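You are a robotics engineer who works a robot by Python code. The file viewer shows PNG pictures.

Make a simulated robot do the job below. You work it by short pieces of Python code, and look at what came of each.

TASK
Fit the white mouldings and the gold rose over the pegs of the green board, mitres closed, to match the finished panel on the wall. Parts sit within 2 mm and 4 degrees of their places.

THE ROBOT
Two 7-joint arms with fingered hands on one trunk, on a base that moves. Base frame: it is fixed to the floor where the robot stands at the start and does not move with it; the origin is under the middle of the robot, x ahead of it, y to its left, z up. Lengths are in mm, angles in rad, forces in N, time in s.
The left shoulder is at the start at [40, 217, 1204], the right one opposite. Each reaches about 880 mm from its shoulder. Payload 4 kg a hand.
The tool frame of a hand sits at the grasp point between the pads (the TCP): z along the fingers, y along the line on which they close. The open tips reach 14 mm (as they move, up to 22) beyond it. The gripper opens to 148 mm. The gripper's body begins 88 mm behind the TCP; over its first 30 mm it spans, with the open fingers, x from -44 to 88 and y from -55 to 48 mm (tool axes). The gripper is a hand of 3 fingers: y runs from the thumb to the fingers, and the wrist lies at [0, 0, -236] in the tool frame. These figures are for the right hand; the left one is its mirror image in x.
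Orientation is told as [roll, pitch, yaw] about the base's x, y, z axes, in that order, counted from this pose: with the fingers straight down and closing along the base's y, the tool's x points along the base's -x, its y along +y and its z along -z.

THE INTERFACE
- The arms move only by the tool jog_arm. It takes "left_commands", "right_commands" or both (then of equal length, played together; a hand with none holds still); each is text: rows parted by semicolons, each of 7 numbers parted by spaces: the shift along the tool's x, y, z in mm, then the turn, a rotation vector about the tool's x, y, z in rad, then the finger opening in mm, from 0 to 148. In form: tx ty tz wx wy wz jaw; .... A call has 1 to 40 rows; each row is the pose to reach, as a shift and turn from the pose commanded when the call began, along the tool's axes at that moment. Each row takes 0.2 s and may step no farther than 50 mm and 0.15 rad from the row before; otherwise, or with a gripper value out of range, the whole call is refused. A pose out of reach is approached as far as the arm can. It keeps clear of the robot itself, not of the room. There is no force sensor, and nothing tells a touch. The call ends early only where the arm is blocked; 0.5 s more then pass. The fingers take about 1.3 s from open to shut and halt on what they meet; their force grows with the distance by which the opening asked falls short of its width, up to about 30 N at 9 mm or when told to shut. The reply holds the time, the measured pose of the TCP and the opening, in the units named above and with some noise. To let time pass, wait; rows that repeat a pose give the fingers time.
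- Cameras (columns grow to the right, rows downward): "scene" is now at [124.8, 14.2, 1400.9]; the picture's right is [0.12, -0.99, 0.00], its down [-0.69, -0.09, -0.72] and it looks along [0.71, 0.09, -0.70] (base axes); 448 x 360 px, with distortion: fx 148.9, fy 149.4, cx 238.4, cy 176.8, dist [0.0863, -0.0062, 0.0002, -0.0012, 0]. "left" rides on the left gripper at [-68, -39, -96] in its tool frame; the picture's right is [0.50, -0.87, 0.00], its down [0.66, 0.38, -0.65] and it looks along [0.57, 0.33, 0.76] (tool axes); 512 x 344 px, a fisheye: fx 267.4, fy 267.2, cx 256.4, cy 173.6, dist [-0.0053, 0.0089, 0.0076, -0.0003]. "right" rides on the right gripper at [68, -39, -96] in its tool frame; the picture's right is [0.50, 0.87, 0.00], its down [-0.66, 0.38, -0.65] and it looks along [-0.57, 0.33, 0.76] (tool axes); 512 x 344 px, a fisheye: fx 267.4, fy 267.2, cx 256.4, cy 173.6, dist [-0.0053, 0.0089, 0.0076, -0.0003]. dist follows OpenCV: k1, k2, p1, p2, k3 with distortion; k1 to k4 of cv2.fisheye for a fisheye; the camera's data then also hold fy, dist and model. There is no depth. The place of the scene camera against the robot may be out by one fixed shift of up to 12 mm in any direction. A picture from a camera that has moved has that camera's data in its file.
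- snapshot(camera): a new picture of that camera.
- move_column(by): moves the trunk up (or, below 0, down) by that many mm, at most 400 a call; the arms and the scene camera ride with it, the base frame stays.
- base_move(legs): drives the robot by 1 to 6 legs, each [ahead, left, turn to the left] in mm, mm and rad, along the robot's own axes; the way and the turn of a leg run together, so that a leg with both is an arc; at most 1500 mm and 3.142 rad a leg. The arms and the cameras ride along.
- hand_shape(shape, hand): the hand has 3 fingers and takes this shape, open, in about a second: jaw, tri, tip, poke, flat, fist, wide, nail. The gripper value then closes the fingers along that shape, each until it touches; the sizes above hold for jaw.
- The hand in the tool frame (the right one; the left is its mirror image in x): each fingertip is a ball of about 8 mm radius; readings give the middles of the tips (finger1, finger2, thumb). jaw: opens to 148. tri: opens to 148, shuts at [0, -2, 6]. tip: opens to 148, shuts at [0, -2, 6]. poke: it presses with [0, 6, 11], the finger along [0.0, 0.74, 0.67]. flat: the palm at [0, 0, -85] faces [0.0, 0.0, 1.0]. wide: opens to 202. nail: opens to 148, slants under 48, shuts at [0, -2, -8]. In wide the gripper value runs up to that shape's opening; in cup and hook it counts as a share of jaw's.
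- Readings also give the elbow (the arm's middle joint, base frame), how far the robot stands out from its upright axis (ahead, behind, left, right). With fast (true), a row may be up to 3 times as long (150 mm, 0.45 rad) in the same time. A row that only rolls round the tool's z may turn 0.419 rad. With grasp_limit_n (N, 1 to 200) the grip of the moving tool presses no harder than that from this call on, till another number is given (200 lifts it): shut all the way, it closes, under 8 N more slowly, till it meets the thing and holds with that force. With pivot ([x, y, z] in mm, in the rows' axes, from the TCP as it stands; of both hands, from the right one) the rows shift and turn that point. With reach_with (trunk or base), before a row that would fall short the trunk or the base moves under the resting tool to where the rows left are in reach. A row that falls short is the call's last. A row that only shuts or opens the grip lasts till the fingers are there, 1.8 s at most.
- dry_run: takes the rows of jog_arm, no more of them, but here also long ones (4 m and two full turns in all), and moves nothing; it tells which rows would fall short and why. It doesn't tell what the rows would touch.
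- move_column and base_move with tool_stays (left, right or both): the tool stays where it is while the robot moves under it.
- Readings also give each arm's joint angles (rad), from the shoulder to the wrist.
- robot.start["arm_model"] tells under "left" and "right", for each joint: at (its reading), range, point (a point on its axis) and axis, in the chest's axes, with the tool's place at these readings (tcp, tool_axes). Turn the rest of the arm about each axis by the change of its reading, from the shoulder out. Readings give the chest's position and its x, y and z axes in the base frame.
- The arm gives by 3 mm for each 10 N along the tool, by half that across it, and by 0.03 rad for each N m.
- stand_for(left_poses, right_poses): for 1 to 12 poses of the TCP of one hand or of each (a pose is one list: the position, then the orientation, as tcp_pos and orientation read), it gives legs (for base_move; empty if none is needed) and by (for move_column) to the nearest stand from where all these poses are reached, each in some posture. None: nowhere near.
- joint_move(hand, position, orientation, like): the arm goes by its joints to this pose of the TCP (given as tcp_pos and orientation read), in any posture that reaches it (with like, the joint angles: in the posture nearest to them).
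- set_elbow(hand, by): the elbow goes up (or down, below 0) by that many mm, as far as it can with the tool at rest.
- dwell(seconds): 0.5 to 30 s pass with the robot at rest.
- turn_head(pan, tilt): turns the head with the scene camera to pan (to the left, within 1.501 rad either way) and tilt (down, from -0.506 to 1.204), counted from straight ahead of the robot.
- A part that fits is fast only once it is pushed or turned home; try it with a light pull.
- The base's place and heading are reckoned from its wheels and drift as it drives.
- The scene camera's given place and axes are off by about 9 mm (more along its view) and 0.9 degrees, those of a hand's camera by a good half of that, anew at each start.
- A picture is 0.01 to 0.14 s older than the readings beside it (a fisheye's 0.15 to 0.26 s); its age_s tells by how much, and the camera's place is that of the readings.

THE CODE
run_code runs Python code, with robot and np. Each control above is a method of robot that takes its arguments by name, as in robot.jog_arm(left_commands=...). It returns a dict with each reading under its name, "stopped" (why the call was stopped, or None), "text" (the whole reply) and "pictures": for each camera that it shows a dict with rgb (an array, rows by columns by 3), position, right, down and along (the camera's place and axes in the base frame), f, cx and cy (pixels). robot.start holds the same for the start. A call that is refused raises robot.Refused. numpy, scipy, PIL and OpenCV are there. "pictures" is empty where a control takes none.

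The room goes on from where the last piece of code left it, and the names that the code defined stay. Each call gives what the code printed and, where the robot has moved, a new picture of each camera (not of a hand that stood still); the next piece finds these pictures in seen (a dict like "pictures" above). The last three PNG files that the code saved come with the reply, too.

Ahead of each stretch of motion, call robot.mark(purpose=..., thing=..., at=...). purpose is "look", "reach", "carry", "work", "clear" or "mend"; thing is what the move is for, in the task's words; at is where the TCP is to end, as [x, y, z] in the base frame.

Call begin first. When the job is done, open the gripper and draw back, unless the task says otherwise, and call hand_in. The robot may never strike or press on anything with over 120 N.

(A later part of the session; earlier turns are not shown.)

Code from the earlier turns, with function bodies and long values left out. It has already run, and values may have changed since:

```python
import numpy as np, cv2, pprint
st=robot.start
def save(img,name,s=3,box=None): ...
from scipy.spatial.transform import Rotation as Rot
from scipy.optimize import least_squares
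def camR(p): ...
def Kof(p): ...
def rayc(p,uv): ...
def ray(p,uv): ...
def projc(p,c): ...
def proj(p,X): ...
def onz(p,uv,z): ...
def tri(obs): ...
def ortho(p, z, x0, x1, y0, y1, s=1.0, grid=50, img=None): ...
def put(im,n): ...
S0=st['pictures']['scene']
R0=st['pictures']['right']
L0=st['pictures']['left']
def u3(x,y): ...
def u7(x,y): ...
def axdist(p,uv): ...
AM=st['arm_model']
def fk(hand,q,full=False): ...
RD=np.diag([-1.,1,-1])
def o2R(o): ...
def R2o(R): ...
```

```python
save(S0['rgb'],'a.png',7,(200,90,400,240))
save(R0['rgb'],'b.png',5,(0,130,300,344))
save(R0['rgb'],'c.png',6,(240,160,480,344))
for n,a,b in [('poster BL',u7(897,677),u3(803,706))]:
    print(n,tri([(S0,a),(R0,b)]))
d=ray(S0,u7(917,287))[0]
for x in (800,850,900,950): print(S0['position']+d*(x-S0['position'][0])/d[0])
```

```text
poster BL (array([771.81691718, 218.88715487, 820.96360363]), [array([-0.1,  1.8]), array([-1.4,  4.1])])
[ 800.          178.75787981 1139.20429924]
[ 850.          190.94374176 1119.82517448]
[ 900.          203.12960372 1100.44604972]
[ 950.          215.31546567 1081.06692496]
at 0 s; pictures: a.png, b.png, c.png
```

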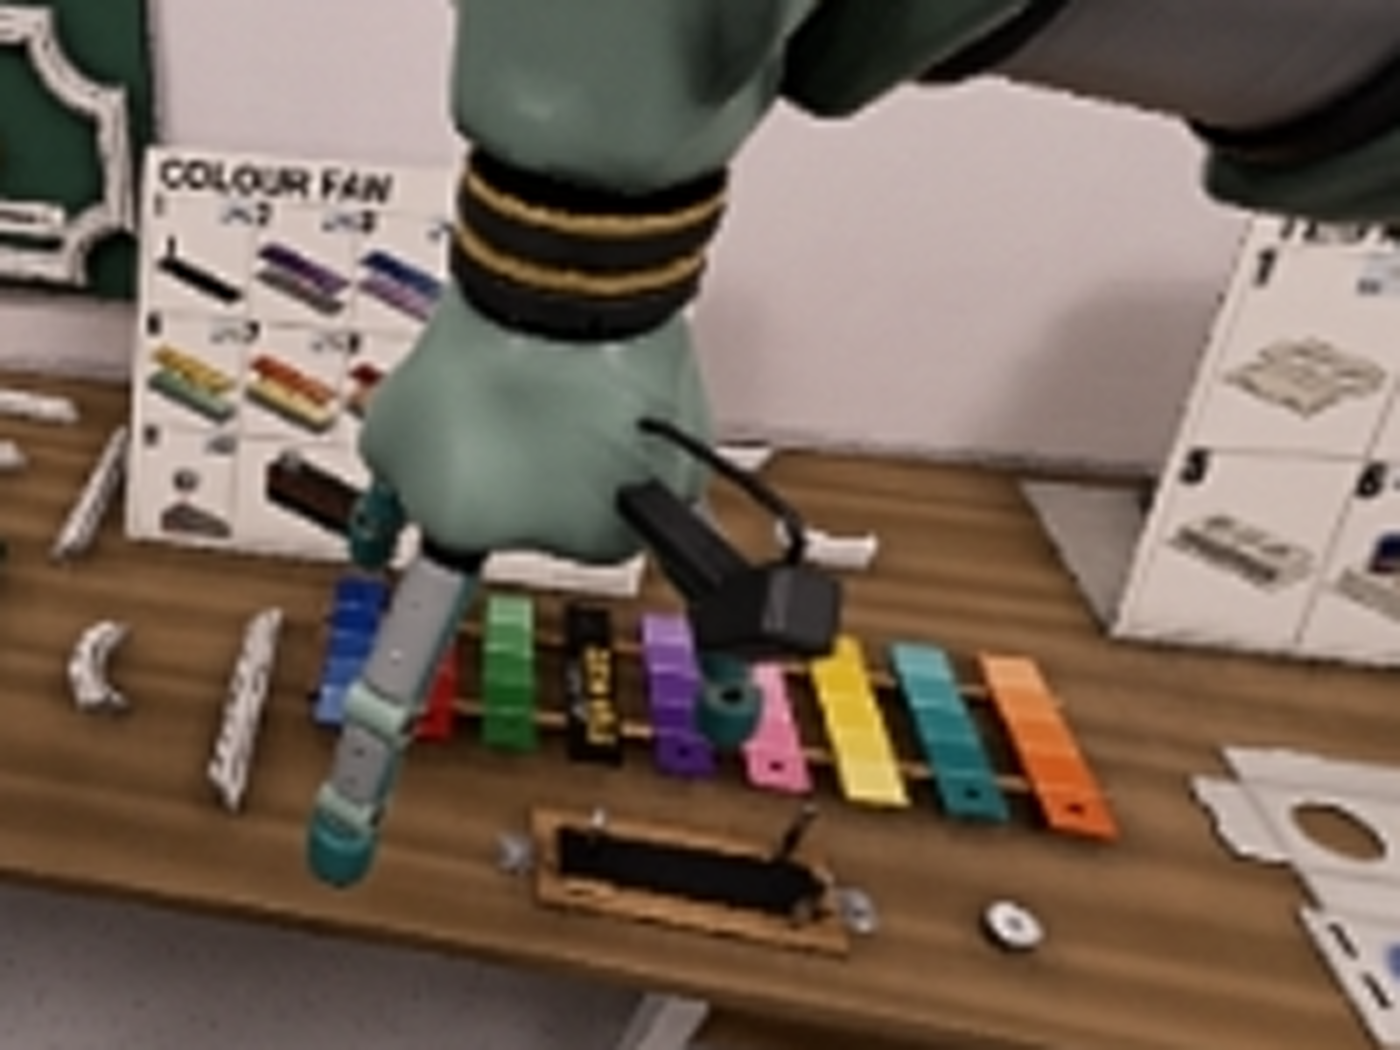

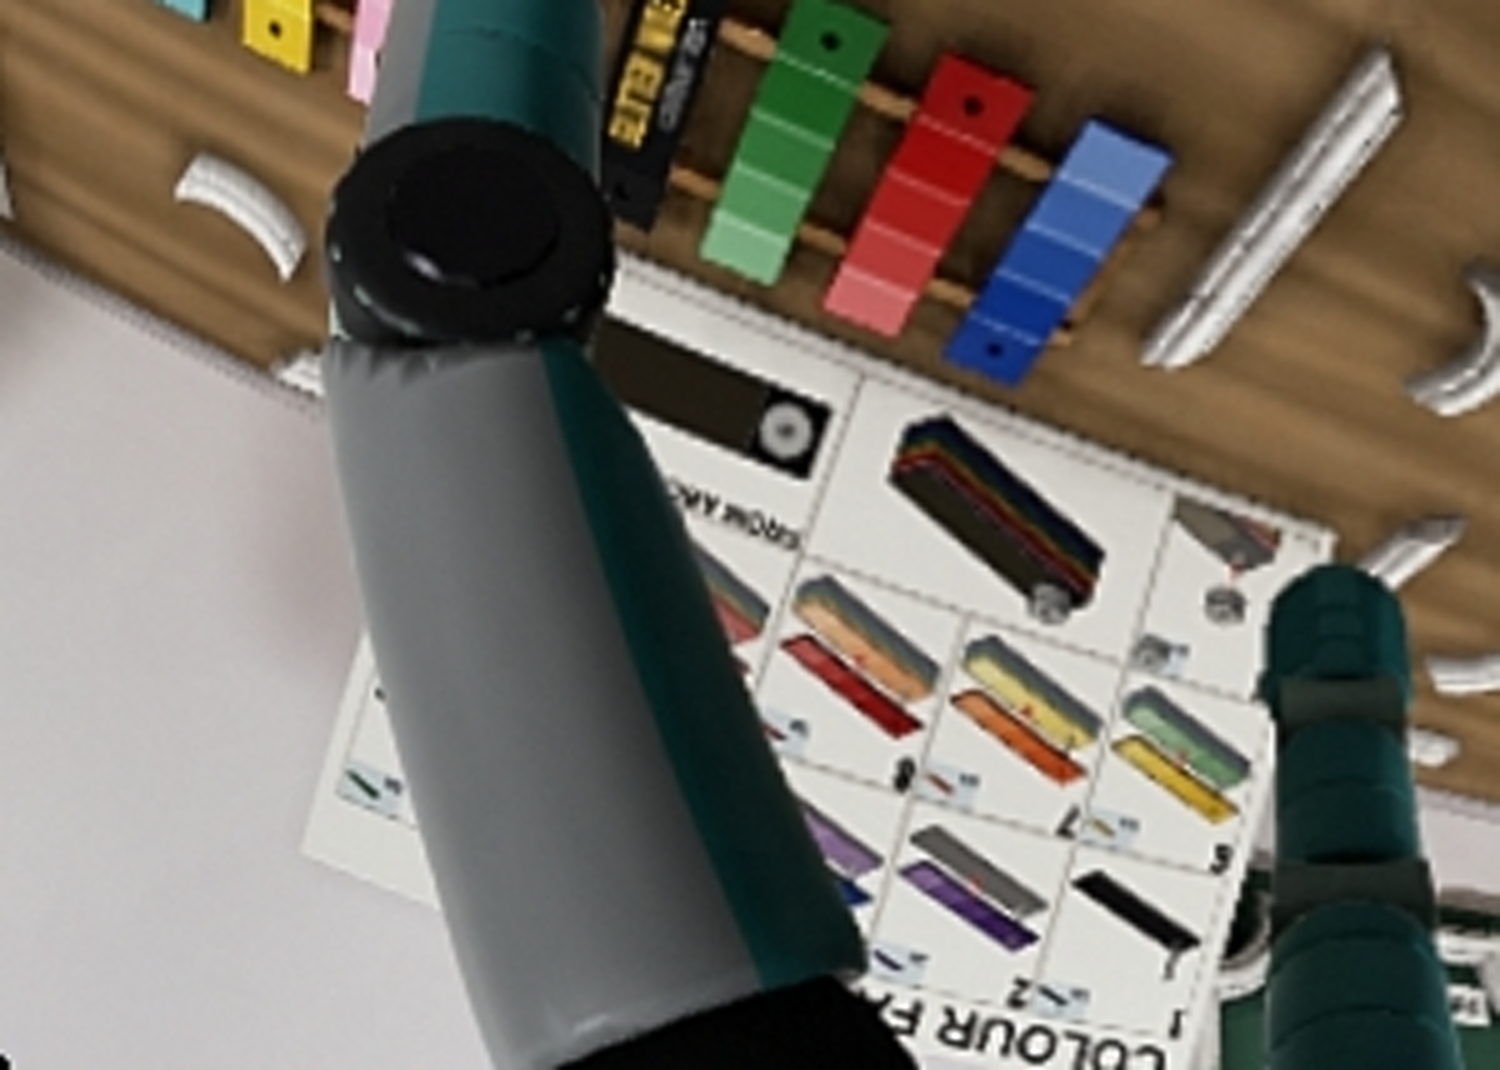

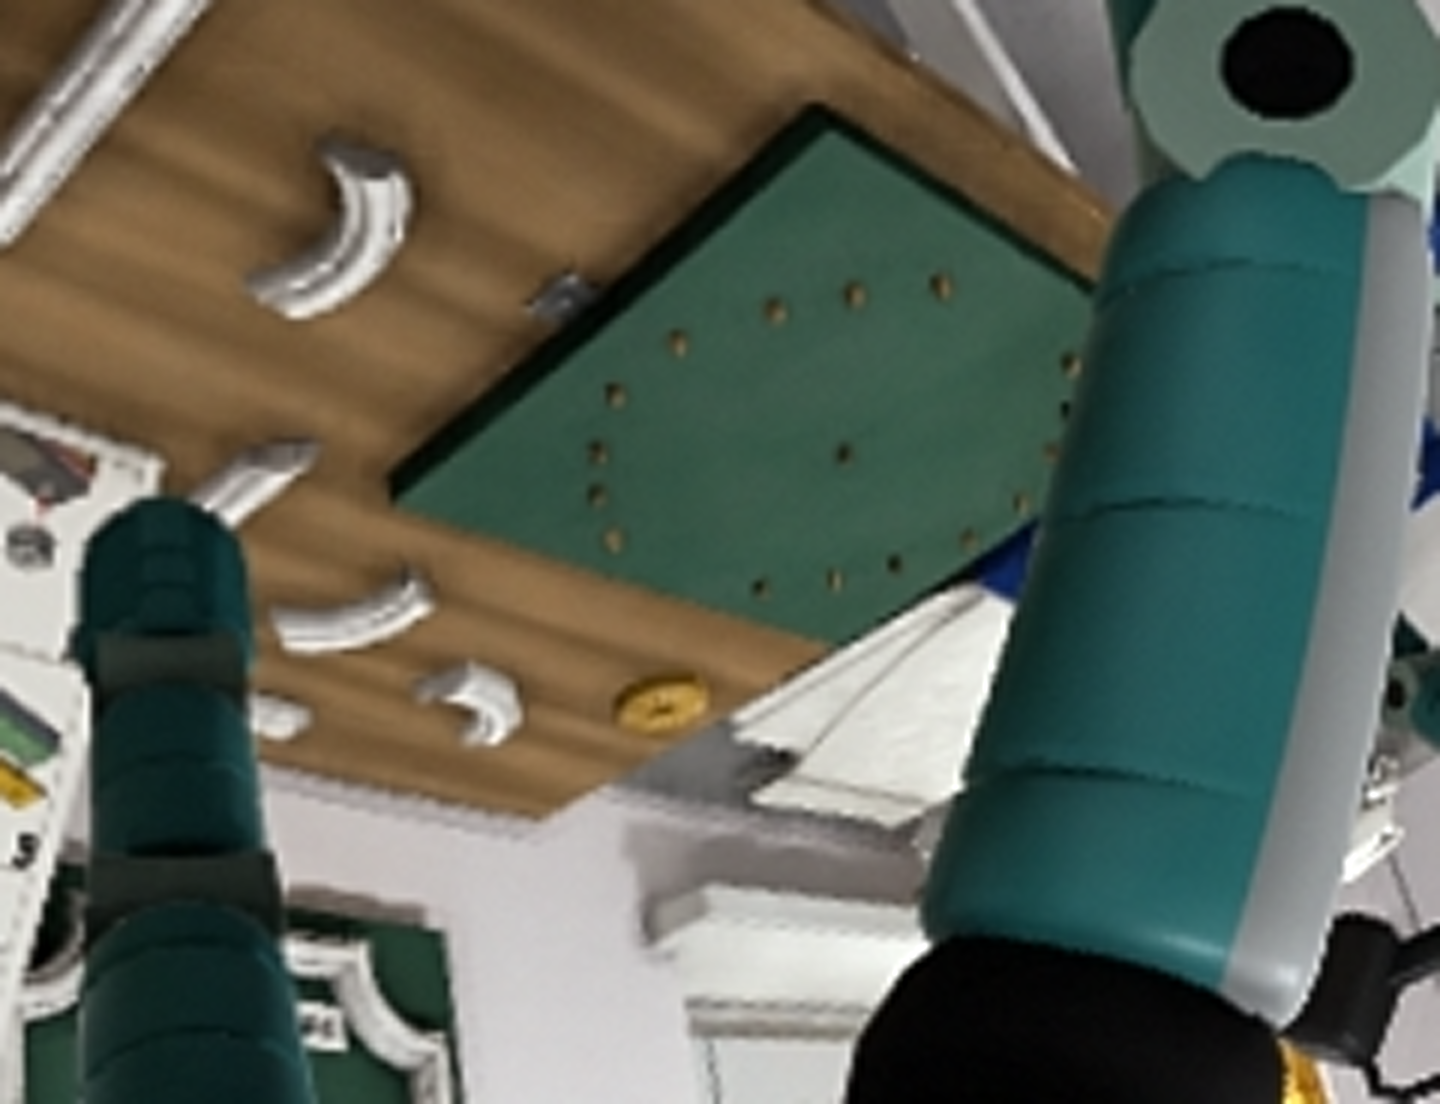

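```python
def chestT(base,zc):
    R=Rot.from_euler('z',base[2]).as_matrix(); return R,np.array([base[0],base[1],0])+R@np.array([5.1,0.7,zc])
def ik(hand,P,R,q0,Rc,tc,w=0.02):
    rng=np.array(AM[hand]['range']); Pc=Rc.T@(P-tc); Rl=Rc.T@R
    def f(q):
        p,r=fk(hand,q)
        return np.r_[(p-Pc)/10,Rot.from_matrix(r@Rl.T).as_rotvec()*30,w*(q-q0)]
    s=least_squares(f,np.clip(q0,rng[:,0]+0.06,rng[:,1]-0.06),bounds=(rng[:,0]+0.05,rng[:,1]-0.05),max_nfev=40)
    p,r,pts=fk(hand,s.x,True)
    return s.x,np.linalg.norm(s.fun[:6])*10,(Rc@pts.T).T+tc
d2=np.pi/180
T={'A1':(645,215,13),'L1':(630,103,0),'A2':(870,400,-32),'A3':(915,525,54),'L2':(860,278,0),'S1':(1000,390,80),'rose':(878,635,45),
'pNR':(577,427,-45),'pFR':(713,427,45),'pFL':(713,637,135),'pNL':(577,637,225),'pLn':(540,532,90),'pSl':(645,675,0)}
q0=np.array([1.4,0.9,-1.2,1.5,-2.0,2.0,0])
for base,zc in [((205,170,-50*d2),1150),((205,270,-40*d2),1150),((205,270,-30*d2),1150),((205,270,-40*d2),1204)]:
    Rc,tc=chestT(base,zc); print(base,zc)
    for n,(x,y,yw) in T.items():
        qq=q0.copy(); qq[6]=(yw-80)*d2
        q,e,pts=ik('left',np.array([x,y,810.]),o2R([0,0,yw*d2]),qq,Rc,tc)
        print('  ',n,round(e,1),q.round(2),pts[3].round())
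```

```text
(205, 170, -0.8726646259971648) 1150
   A1 4.3 [ 0.3   1.48 -0.73  2.46 -2.45  1.65  0.  ] [ 697.  482. 1108.]
   L1 0.0 [ 0.92  1.11 -1.21  2.36 -2.56  1.96 -0.14] [ 738.  361. 1047.]
   A2 0.0 [ 1.22  1.74 -1.66  1.57 -1.88  1.34 -1.82] [ 655.  537. 1160.]
   A3 0.0 [ 1.27  1.73 -1.8   1.08 -1.64  1.35 -0.86] [ 657.  535. 1153.]
   L2 0.0 [ 1.11  1.55 -1.46  1.69 -2.04  1.47 -0.97] [ 698.  486. 1139.]
   S1 0.0 [ 1.07  1.34 -1.3   0.73 -1.96  1.61 -0.42] [ 729.  424. 1105.]
   rose 0.0 [ 1.24  1.81 -1.98  0.87 -1.36  1.29 -1.36] [ 635.  555. 1159.]
   pNR 20.9 [ 0.91  2.2  -1.97  2.46 -2.32  0.81 -1.29] [ 531.  601. 1260.]
   pFR 0.0 [ 1.06  2.06 -1.75  2.15 -2.02  1.07 -0.08] [ 570.  593. 1218.]
   pFL 0.0 [ 0.97  2.21 -2.    1.62 -1.31  0.81  0.55] [ 525.  606. 1250.]
   pNL 0.0 [ 1.03  2.49 -2.18  1.95 -1.56  0.66  2.28] [ 421.  621. 1277.]
   pLn 0.0 [ 0.87  2.42 -2.21  2.36 -2.26  0.51  0.85] [ 461.  605. 1304.]
   pSl 0.0 [ 0.98  2.32 -2.14  1.67 -1.2   0.7  -1.96] [ 483.  615. 1265.]
(205, 270, -0.6981317007977318) 1150
   A1 0.0 [ 1.02  0.93 -1.26  2.22 -2.58  2.02 -0.1 ] [ 713.  486. 1034.]
   L1 0.0 [ 1.12  0.62 -1.32  1.97 -2.62  2.09 -0.3 ] [ 715.  368. 1022.]
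   A2 0.0 [ 1.1   1.3  -1.3   1.54 -2.18  1.65 -1.69] [ 684.  600. 1102.]
   A3 0.0 [ 1.09  1.41 -1.35  1.23 -2.02  1.56 -0.58] [ 666.  629. 1117.]
   L2 0.0 [ 1.17  1.05 -1.32  1.51 -2.31  1.77 -0.98] [ 718.  516. 1079.]
   S1 0.0 [ 1.29  0.9  -1.36  0.57 -2.18  1.71 -0.34] [ 732.  458. 1089.]
   rose 0.0 [ 1.13  1.61 -1.55  1.23 -1.81  1.4  -0.9 ] [ 621.  680. 1146.]
   pNR 43.7 [-0.33  1.74 -0.39  2.46 -2.29  1.15 -0.99] [ 640.  659. 1191.]
   pFR 0.0 [ 1.11  1.59 -1.52  2.2  -2.24  1.47  0.14] [ 627.  675. 1142.]
   pFL 0.0 [ 1.12  2.   -1.73  1.93 -1.91  1.15  1.09] [ 508.  747. 1201.]
   pNL 0.0 [ 1.2   2.29 -1.96  2.32 -2.16  1.08  2.84] [ 402.  768. 1220.]
   pLn 41.8 [ 0.29  2.01 -1.48  2.46 -2.41  0.6   1.37] [ 568.  695. 1276.]
   pSl 0.0 [ 1.09  2.17 -1.84  2.05 -1.89  1.   -1.29] [ 451.  759. 1229.]
(205, 270, -0.5235987755982988) 1150
   A1 0.0 [ 1.1   0.71 -1.32  2.08 -2.61  2.07 -0.22] [ 687.  490. 1025.]
   L1 0.0 [ 1.17  0.4  -1.37  1.81 -2.62  2.08 -0.4 ] [ 686.  376. 1023.]
   A2 0.0 [ 1.22  1.03 -1.37  1.4  -2.26  1.74 -1.78] [ 672.  593. 1085.]
   A3 0.0 [ 1.2   1.12 -1.33  1.08 -2.18  1.7  -0.67] [ 658.  623. 1092.]
   L2 0.0 [ 1.27  0.78 -1.39  1.32 -2.33  1.8  -1.07] [ 699.  505. 1074.]
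   S1 13.1 [ 1.37  0.53 -1.4   0.19 -2.18  1.67 -0.5 ] [ 708.  411. 1092.]
   rose 0.0 [ 1.11  1.34 -1.33  1.14 -2.05  1.6  -0.95] [ 611.  688. 1109.]
   pNR 24.5 [ 0.37  1.29 -0.72  2.46 -2.56  1.92 -1.41] [ 577.  703. 1048.]
   pFR 0.0 [ 1.03  1.32 -1.32  2.1  -2.33  1.69  0.01] [ 614.  683. 1097.]
   pFL 0.0 [ 1.2   1.76 -1.64  1.9  -2.03  1.35  1.08] [ 498.  771. 1164.]
   pNL 0.0 [ 1.18  2.04 -1.81  2.32 -2.2   1.21  2.89] [ 404.  796. 1197.]
   pLn 35.4 [-0.12  1.91 -0.82  2.46 -2.3   0.83  1.27] [ 551.  725. 1250.]
   pSl 0.0 [ 1.13  1.95 -1.7   2.04 -2.    1.2  -1.27] [ 437.  790. 1193.]
(205, 270, -0.6981317007977318) 1204
   A1 0.0 [ 0.93  0.91 -1.32  2.14 -2.63  1.88 -0.06] [ 704.  487. 1066.]
   L1 0.0 [ 1.03  0.6  -1.36  1.9  -2.66  1.96 -0.28] [ 704.  372. 1049.]
   A2 0.0 [ 0.98  1.25 -1.3   1.47 -2.16  1.5  -1.65] [ 685.  590. 1134.]
   A3 0.0 [ 0.91  1.34 -1.26  1.14 -1.97  1.43 -0.56] [ 670.  617. 1145.]
   L2 0.0 [ 1.09  1.01 -1.34  1.43 -2.28  1.62 -0.94] [ 715.  508. 1111.]
   S1 0.0 [ 1.22  0.73 -1.31  0.21 -2.12  1.58 -0.49] [ 729.  401. 1115.]
   rose 0.0 [ 0.96  1.54 -1.55  1.15 -1.66  1.21 -0.88] [ 636.  665. 1182.]
   pNR 20.7 [-0.29  1.5  -0.49  2.46 -2.61  1.38 -1.02] [ 619.  679. 1159.]
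   pFR 0.0 [ 0.96  1.52 -1.54  2.12 -2.29  1.31  0.23] [ 639.  661. 1179.]
   pFL 0.0 [ 1.04  1.9  -1.84  1.86 -1.87  0.91  1.21] [ 541.  734. 1244.]
   pNL 0.0 [ 1.37  2.23 -2.19  2.24 -2.3   1.06  2.9 ] [ 414.  773. 1228.]
   pLn 18.9 [ 0.34  1.83 -1.6   2.46 -2.81  0.78  1.64] [ 589.  700. 1266.]
   pSl 0.0 [ 0.77  2.   -1.86  1.97 -1.82  0.59 -1.05] [ 523.  734. 1290.]
at 0 s; pictures: none, as the robot has not moved
```

```python
def arcleg(cur,tgt):
    c,s=np.cos(cur[2]),np.sin(cur[2]); d=np.array([[c,s],[-s,c]])@(np.array(tgt[:2])-np.array(cur[:2])); th=tgt[2]-cur[2]
    if abs(th)>1e-4:
        V=np.array([[np.sin(th),-(1-np.cos(th))],[1-np.cos(th),np.sin(th)]])/th; d=np.linalg.solve(V,d)
    return [float(d[0]),float(d[1]),float(th)]
def show(r,keys=None):
    for k,v in r.items():
        if k in('text','pictures'): continue
        if keys is None or any(s in k for s in keys): print(k,v)
robot.mark(purpose='reach',thing='white mouldings and green board',at=[633,178,1047])
r=robot.base_move(legs=[arcleg([1.5,1.1,0],[180,180,-40*d2])]); show(r); last=r
```

```text
stopped None
time_s 2.8
left_tcp_pos [631.6, 173.0, 1047.9]
left_orientation [-0.003, 0.004, -0.704]
left_width 147.8
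left_shape jaw
left_fingertips [[-71.6, 40.5, 6.2], [70.8, 40.8, 7.0], [0.3, -82.3, 5.2]]
left_joint angles [1.522, 1.108, -1.183, 2.318, -2.204, 2.32, -1.19]
left_elbow [695.2, 431.9, 1208.4]
right_tcp_pos [449.3, -95.2, 1106.5]
right_orientation [-0.003, 0.002, -0.705]
right_width 147.8
right_shape jaw
right_fingertips [[71.6, 40.8, 5.7], [-70.7, 42.1, 5.3], [0.4, -82.4, 6.1]]
right_joint angles [1.751, 0.321, -1.306, 1.984, -2.087, 2.248, 2.482]
right_elbow [276.8, -304.3, 1275.6]
trunk travel left (down, up) [-375.0, 131.0]
robot x, y, heading [180.1, 178.4, -0.701]
stands out [466.0, 276.0, 603.0, 365.0]
chest position [185.0, 175.8, 1202.9]
chest axes [[0.7619, -0.6476, -0.0043], [0.6476, 0.762, -0.002], [0.0046, -0.0013, 1.0]]
head pan, tilt [0.124, 0.77]
at 3 s; pictures: scene, right, left
```

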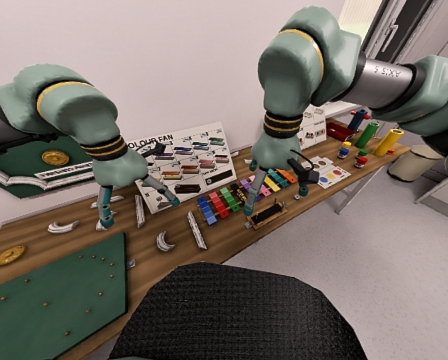

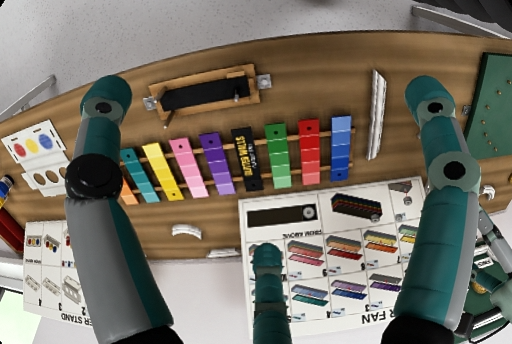

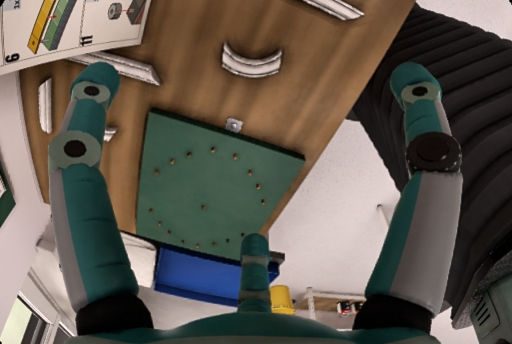

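```python
def snap(cam,n=6):
    ps=[]; rs=[]
    for i in range(n):
        r=robot.snapshot(camera=cam); ps.append(r['pictures'][cam]); rs.append(r)
    p=dict(ps[-1]); f=np.mean([q['rgb'].astype(np.float32) for q in ps],0)
    p['rgb']=np.clip(f+.5,0,255).astype(np.uint8); p['flt']=f
    for k in('position','right','down','along'): p[k]=np.mean([q[k] for q in ps],0)
    p['spread']=np.std([q['position'] for q in ps],0)
    p['rs']=[{k:v for k,v in r.items() if k!='pictures'} for r in rs]
    return p
L1=snap('left',4); print(L1['spread'],L1['rs'][-1], L1['rs'][0]['time_s'] if 'time_s' in L1['rs'][0] else None)
R1=seen['right']; S1=seen['scene']
save(L1['rgb'],'a.png',5,(100,0,380,270))
save(S1['rgb'],'b.png',5,(0,110,260,360))
save(R1['rgb'],'c.png',4,(130,40,512,344))
```

```text
[0. 0. 0.] {'stopped': None, 'text': 'taken', 'taken': ''} None
at 3 s; pictures: a.png, b.png, c.png
```

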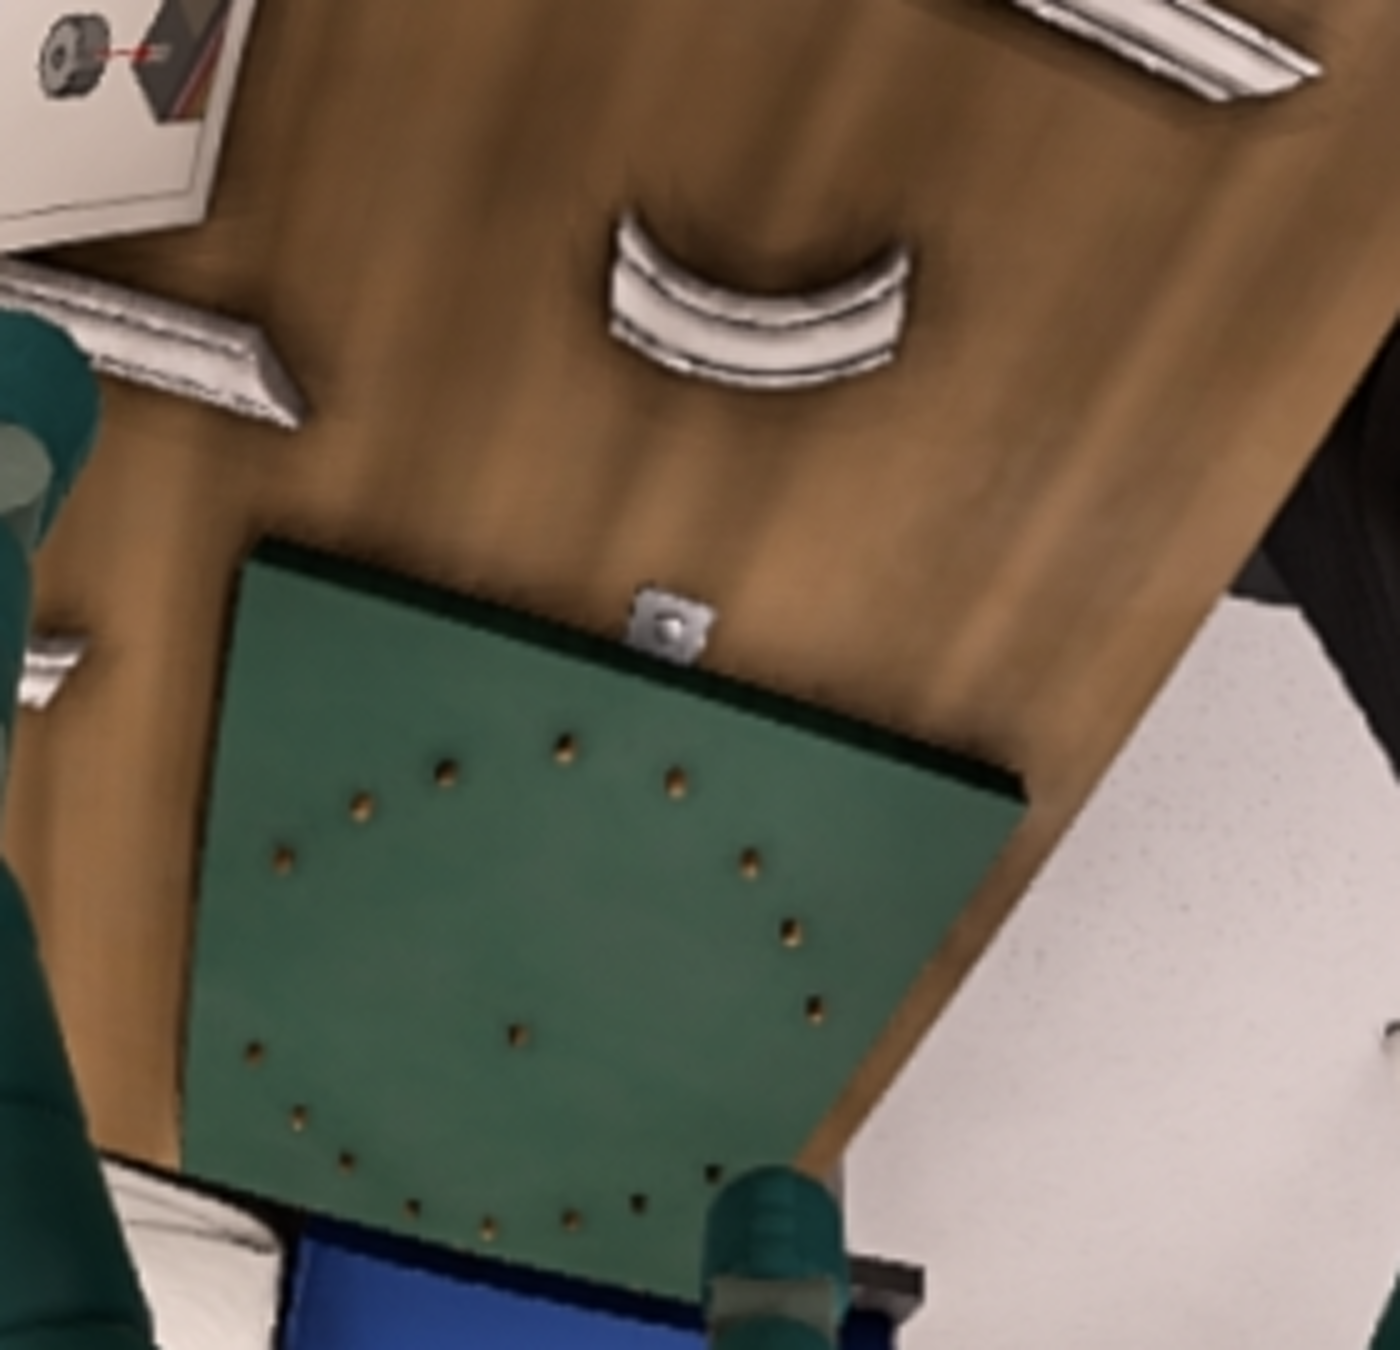

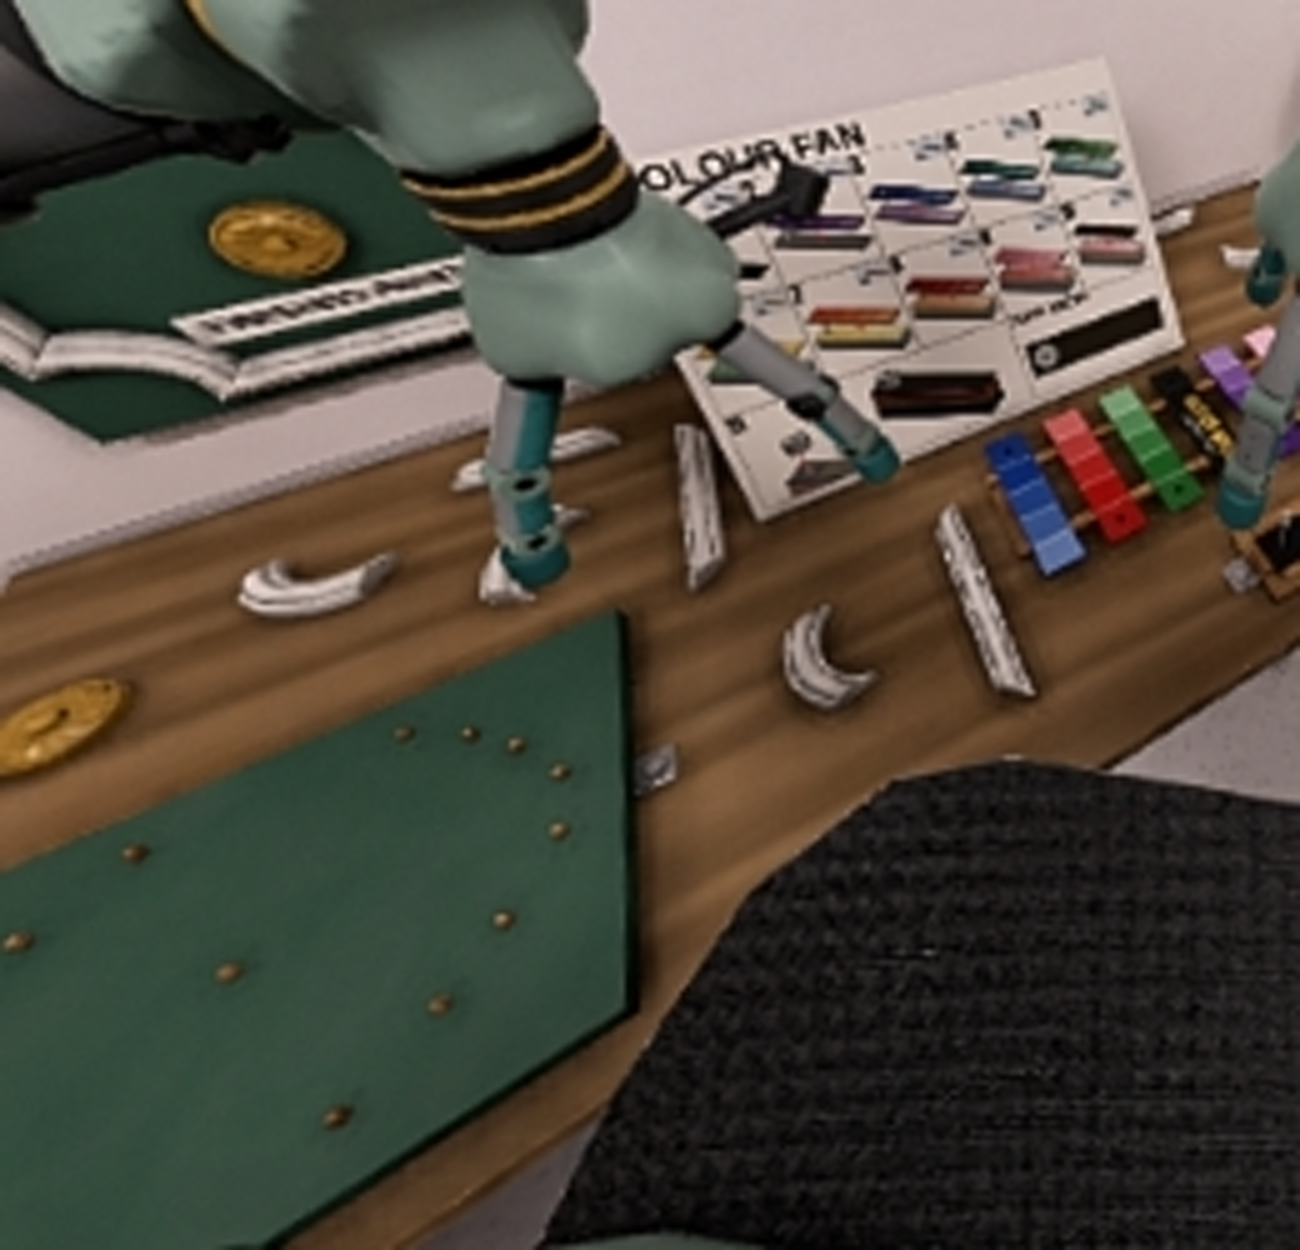

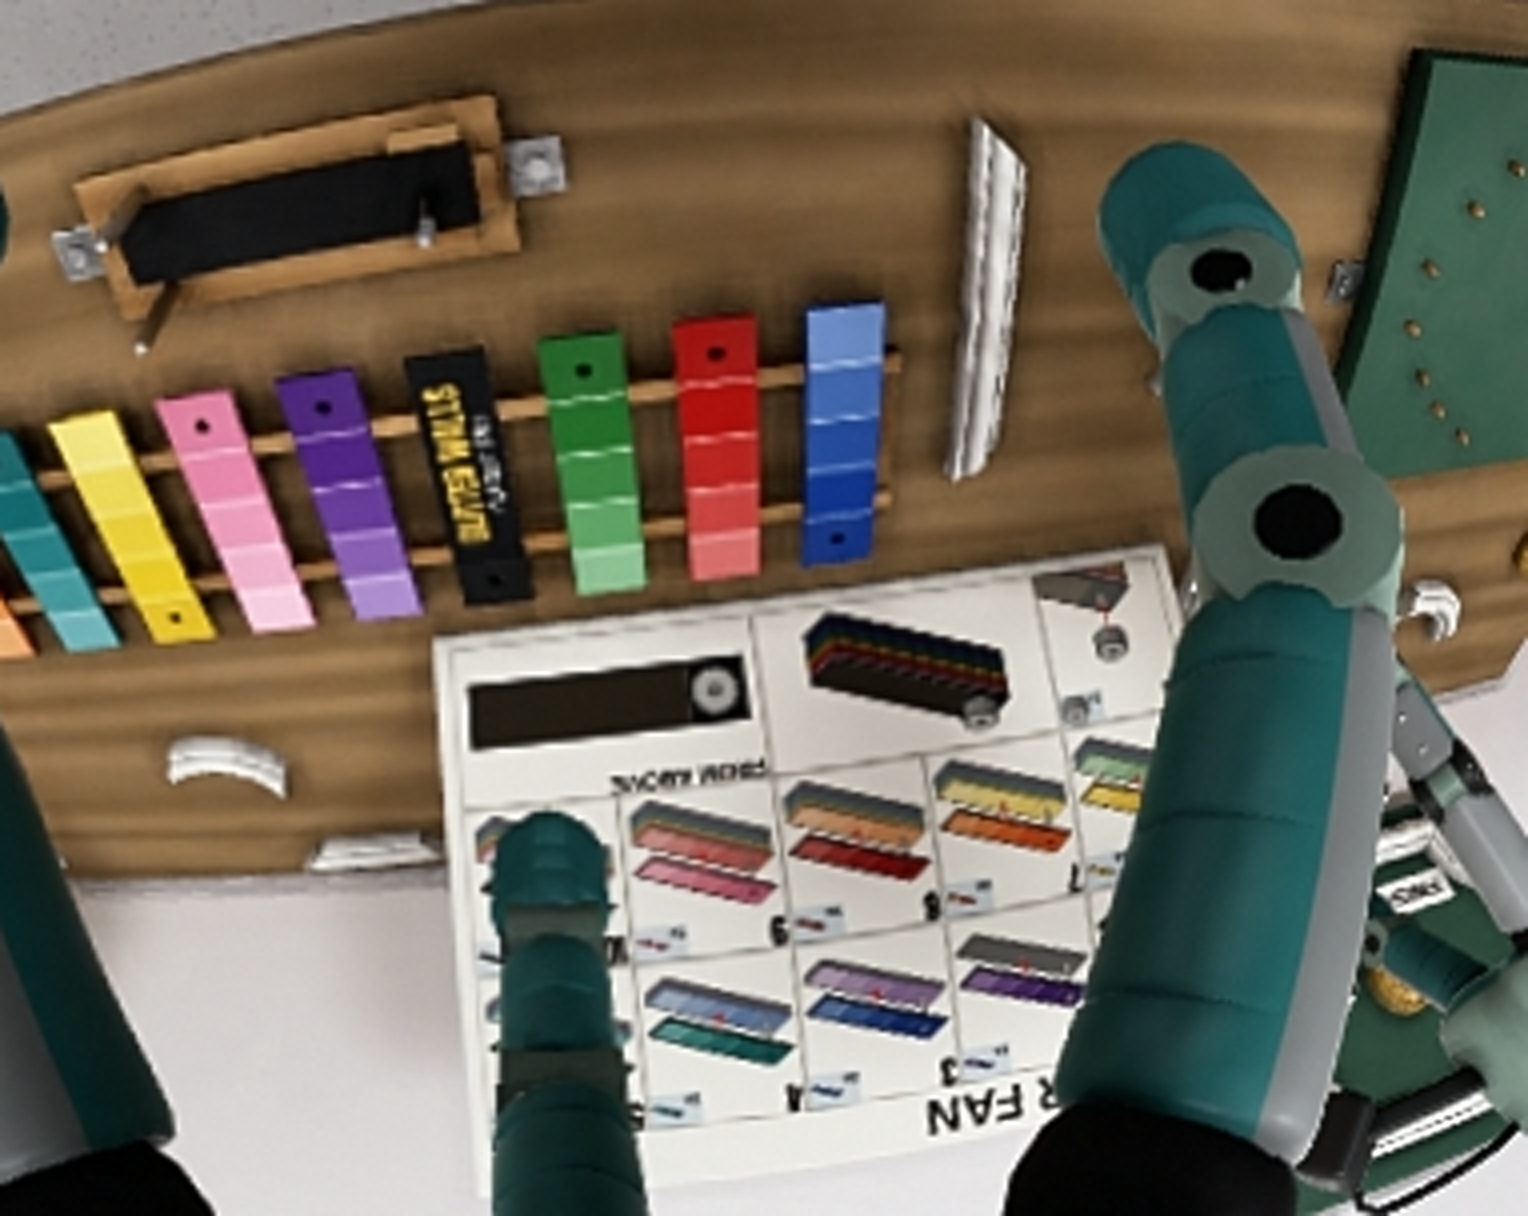

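```python
def U(s,ox,oy): return lambda x,y: np.array([(x+.5)/s-.5+ox,(y+.5)/s-.5+oy])
uL=U(5,100,0); uS=U(5,0,110); uR=U(4,130,40); uR0=U(6,240,160); uS0b=U(7,200,90); uR0b=U(5,0,130)
# pegs: index going round, 0 = far-long right peg ... 
pegL1=[(284,860),(361,807),(445,774),(565,749),(676,783),(749,863),(790,933),(814,1009),(713,1173),(639,1203),(571,1219),(489,1227),(413,1208),(347,1161),(299,1117),(254,1052),(517,1035)]
pegS1={0:(404,733),1:(470,734),2:(515,745),3:(560,770),4:(558,830),5:(503,919),6:(440,1004),7:(337,1115),15:(134,852),14:(17,941),16:(228,972)}
pegR1={0:(1462,436),1:(1438,409),2:(1423,377),3:(1412,328),4:(1431,268),5:(1475,208),6:(1516,168)}
pegR0={0:(614,541),1:(597,495),2:(597,452),3:(616,394),4:(679,343),5:(775,310),6:(854,294),7:(941,287),8:(1070,363),11:(1021,501),12:(968,540),13:(895,565),14:(836,579),15:(760,586),16:(844,453)}
pegL0={8:(136,147),9:(82,153),10:(38,150)}
views={'S0':S0,'R0':R0,'L0':L0,'S1':S1,'R1':R1,'L1':L1}
obs=[]
for i,u in enumerate(pegL1): obs.append(('L1','p%d'%i,uL(*u)))
for i,u in pegS1.items(): obs.append(('S1','p%d'%i,uS(*u)))
for i,u in pegR1.items(): obs.append(('R1','p%d'%i,uR(*u)))
for i,u in pegR0.items(): obs.append(('R0','p%d'%i,uR0(*u)))
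for i,u in pegL0.items(): obs.append(('L0','p%d'%i,u3(*u)))
obs+=[('L1','bFR',uL(245,560)),('S1','bFR',uS(618,609)),('R0','bFR',uR0(393,497)),('S0','bFR',u7(768,679)),
('L1','bNR',uL(1028,803)),('S1','bNR',uS(627,1010)),('R0','bNR',uR0(831,121)),('R1','bNR',uR(1431,65)),
('L1','bFL',uL(182,1170)),('R0','bFL',uR0(836,647)),
('L1','screw',uL(671,626)),('S1','screw',uS(656,769)),('R1','screw',uR(1344,281)),('R0','screw',uR0(560,296)),('S0','screw',u7(727,808)),
('L1','postBL',uL(205,220)),('S1','postBL',uS(762,521)),('R1','postBL',uR(1162,545)),('R0','postBL',uR0b(1334,536)),('S0','postBL',uS0b(127,537)),
('S1','postBR',uS(1184,345)),('R1','postBR',uR(433,639)),('S0','postBR',uS0b(637,596)),
('S1','postTR',uS(1103,58)),('R1','postTR',uR(480,1196)),('R0','postTR',uR0b(302,850)),
('S1','blue',uS(1009,449)),('R1','blue',uR(837,539)),('R0','blue',uR0b(995,350)),
('S1','red',uS(1123,519)),('R1','red',uR(717,353)),('R0','red',uR0b(972,105)),
('R1','pink',uR(202,426)),('S0','pink',uS0b(776,766)),('S0','orange',uS0b(1075,808)),('R0','orange',u3(48,208)),
('S0','knob',uS0b(1015,923)),('R0','knob',u3(132,104)),
('S1','rose',uS(62,718)),('R0','rose',uR0(663,706)),
('S1','scr2',uS(1241,574)),('R1','scr2',uR(537,166)),('R0','scr2',u3(550,280)),('S0','scr2',uS0b(514,854)),
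('S1','tFL',uS(10,578)),('R0','tFL',uR0(545,819)),('S0','tFL',u7(530,485))]
names=sorted({o[1] for o in obs})
X0=np.array([tri([(views[v],u) for v,n,u in obs if n==nm])[0] for nm in names])
def corr(p,c,base=None):
    q=dict(p); R=camR(p); R2=R@Rot.from_rotvec(c[3:6]).as_matrix(); pos=p['position']+R@c[:3]
    if base is not None:
        Rb=Rot.from_euler('z',base[2]).as_matrix(); c0=np.array([180,180,0]); pos=Rb@(pos-c0)+c0+np.r_[base[:2],0]; R2=Rb@R2
    q['position']=pos; q['right'],q['down'],q['along']=R2.T; return q
def vs(x):
    return {k:corr(p,x[{'S':0,'R':6,'L':12}[k[0]]:][:6],x[18:21] if k[1]=='0' else None) for k,p in views.items()}
pi_=[i for i,n in enumerate(names) if n[0]=='p' and n[1].isdigit()]
def f(x):
    V=vs(x); X=x[21:].reshape(-1,3)
    r=[(proj(V[v],X[names.index(n)])[0]-u)/0.4 for v,n,u in obs]
    sg=np.r_[[7]*3,[.01]*3,[3]*3,[.006]*3,[3]*3,[.006]*3,4,4,.005]
    return np.r_[np.ravel(r),x[:21]/sg,(X[pi_,2]-X[pi_,2].mean())/0.5]
s=least_squares(f,np.r_[np.zeros(21),X0.ravel()],loss='soft_l1',x_scale='jac')
np.set_printoptions(suppress=True,linewidth=160,precision=3)
print(s.x[:21],np.sqrt(np.mean(s.fun**2)))
for n,X in zip(names,s.x[21:].reshape(-1,3)): print(n,X.round(1))
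V1=vs(s.x); cal0=s.x[:21].copy()
```

```text
[ 1.195 14.617 18.514 -0.002 -0.002 -0.017 -2.028 -2.84  -0.306  0.001 -0.003  0.01  -1.696  3.495 -2.103 -0.006  0.001 -0.003  2.295 -1.959  0.001] 0.6365043969236924
bFL [759.6 638.  815.4]
bFR [751.8 316.7 809.8]
bNR [495.6 323.4 810.5]
blue [731.3  16.7 811.7]
knob [ 512.  -377.7  812.1]
orange [ 603.  -443.2  811.1]
p0 [724.3 424.9 817.6]
p1 [700.8 392.5 817.5]
p10 [581.5 596.3 817.6]
p11 [615.  617.7 817.6]
p12 [650.5 616.9 817.6]
p13 [683.3 592.9 817.6]
p14 [706.4 568.9 817.6]
p15 [728.1 534.3 817.4]
p16 [628.4 483.  817.5]
p2 [676.4 369.7 817.6]
p3 [642.5 347.6 817.7]
p4 [606.3 349.  817.7]
p5 [573.8 372.8 817.5]
p6 [550.8 397.3 817.7]
p7 [529.4 431.2 817.6]
p8 [532.7 540.8 817.5]
p9 [556.7 572.2 817.7]
pink [ 606.2 -267.4  813. ]
postBL [781.  217.7 804.9]
postBR [ 768.5 -198.4  804.3]
postTR [ 922.2 -202.4 1060.9]
red [611.4 -37.7 814.9]
rose [853.6 590.6 811.9]
scr2 [521.3 -98.2 799.9]
screw [622.2 306.6 798. ]
tFL [1022.7  657.3  799.6]
at 3 s; pictures: none, as the robot has not moved
```

```python
put(ortho(V1['L1'],805,440,1060,20,720,2,50),'a.png')
put(ortho(V1['S1'],805,440,1060,20,720,2,50),'b.png')
put(ortho(V1['R1'],805,440,1060,-600,250,1.7,50),'c.png')
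```

```text
at 3 s; pictures: a.png, b.png, c.png
```

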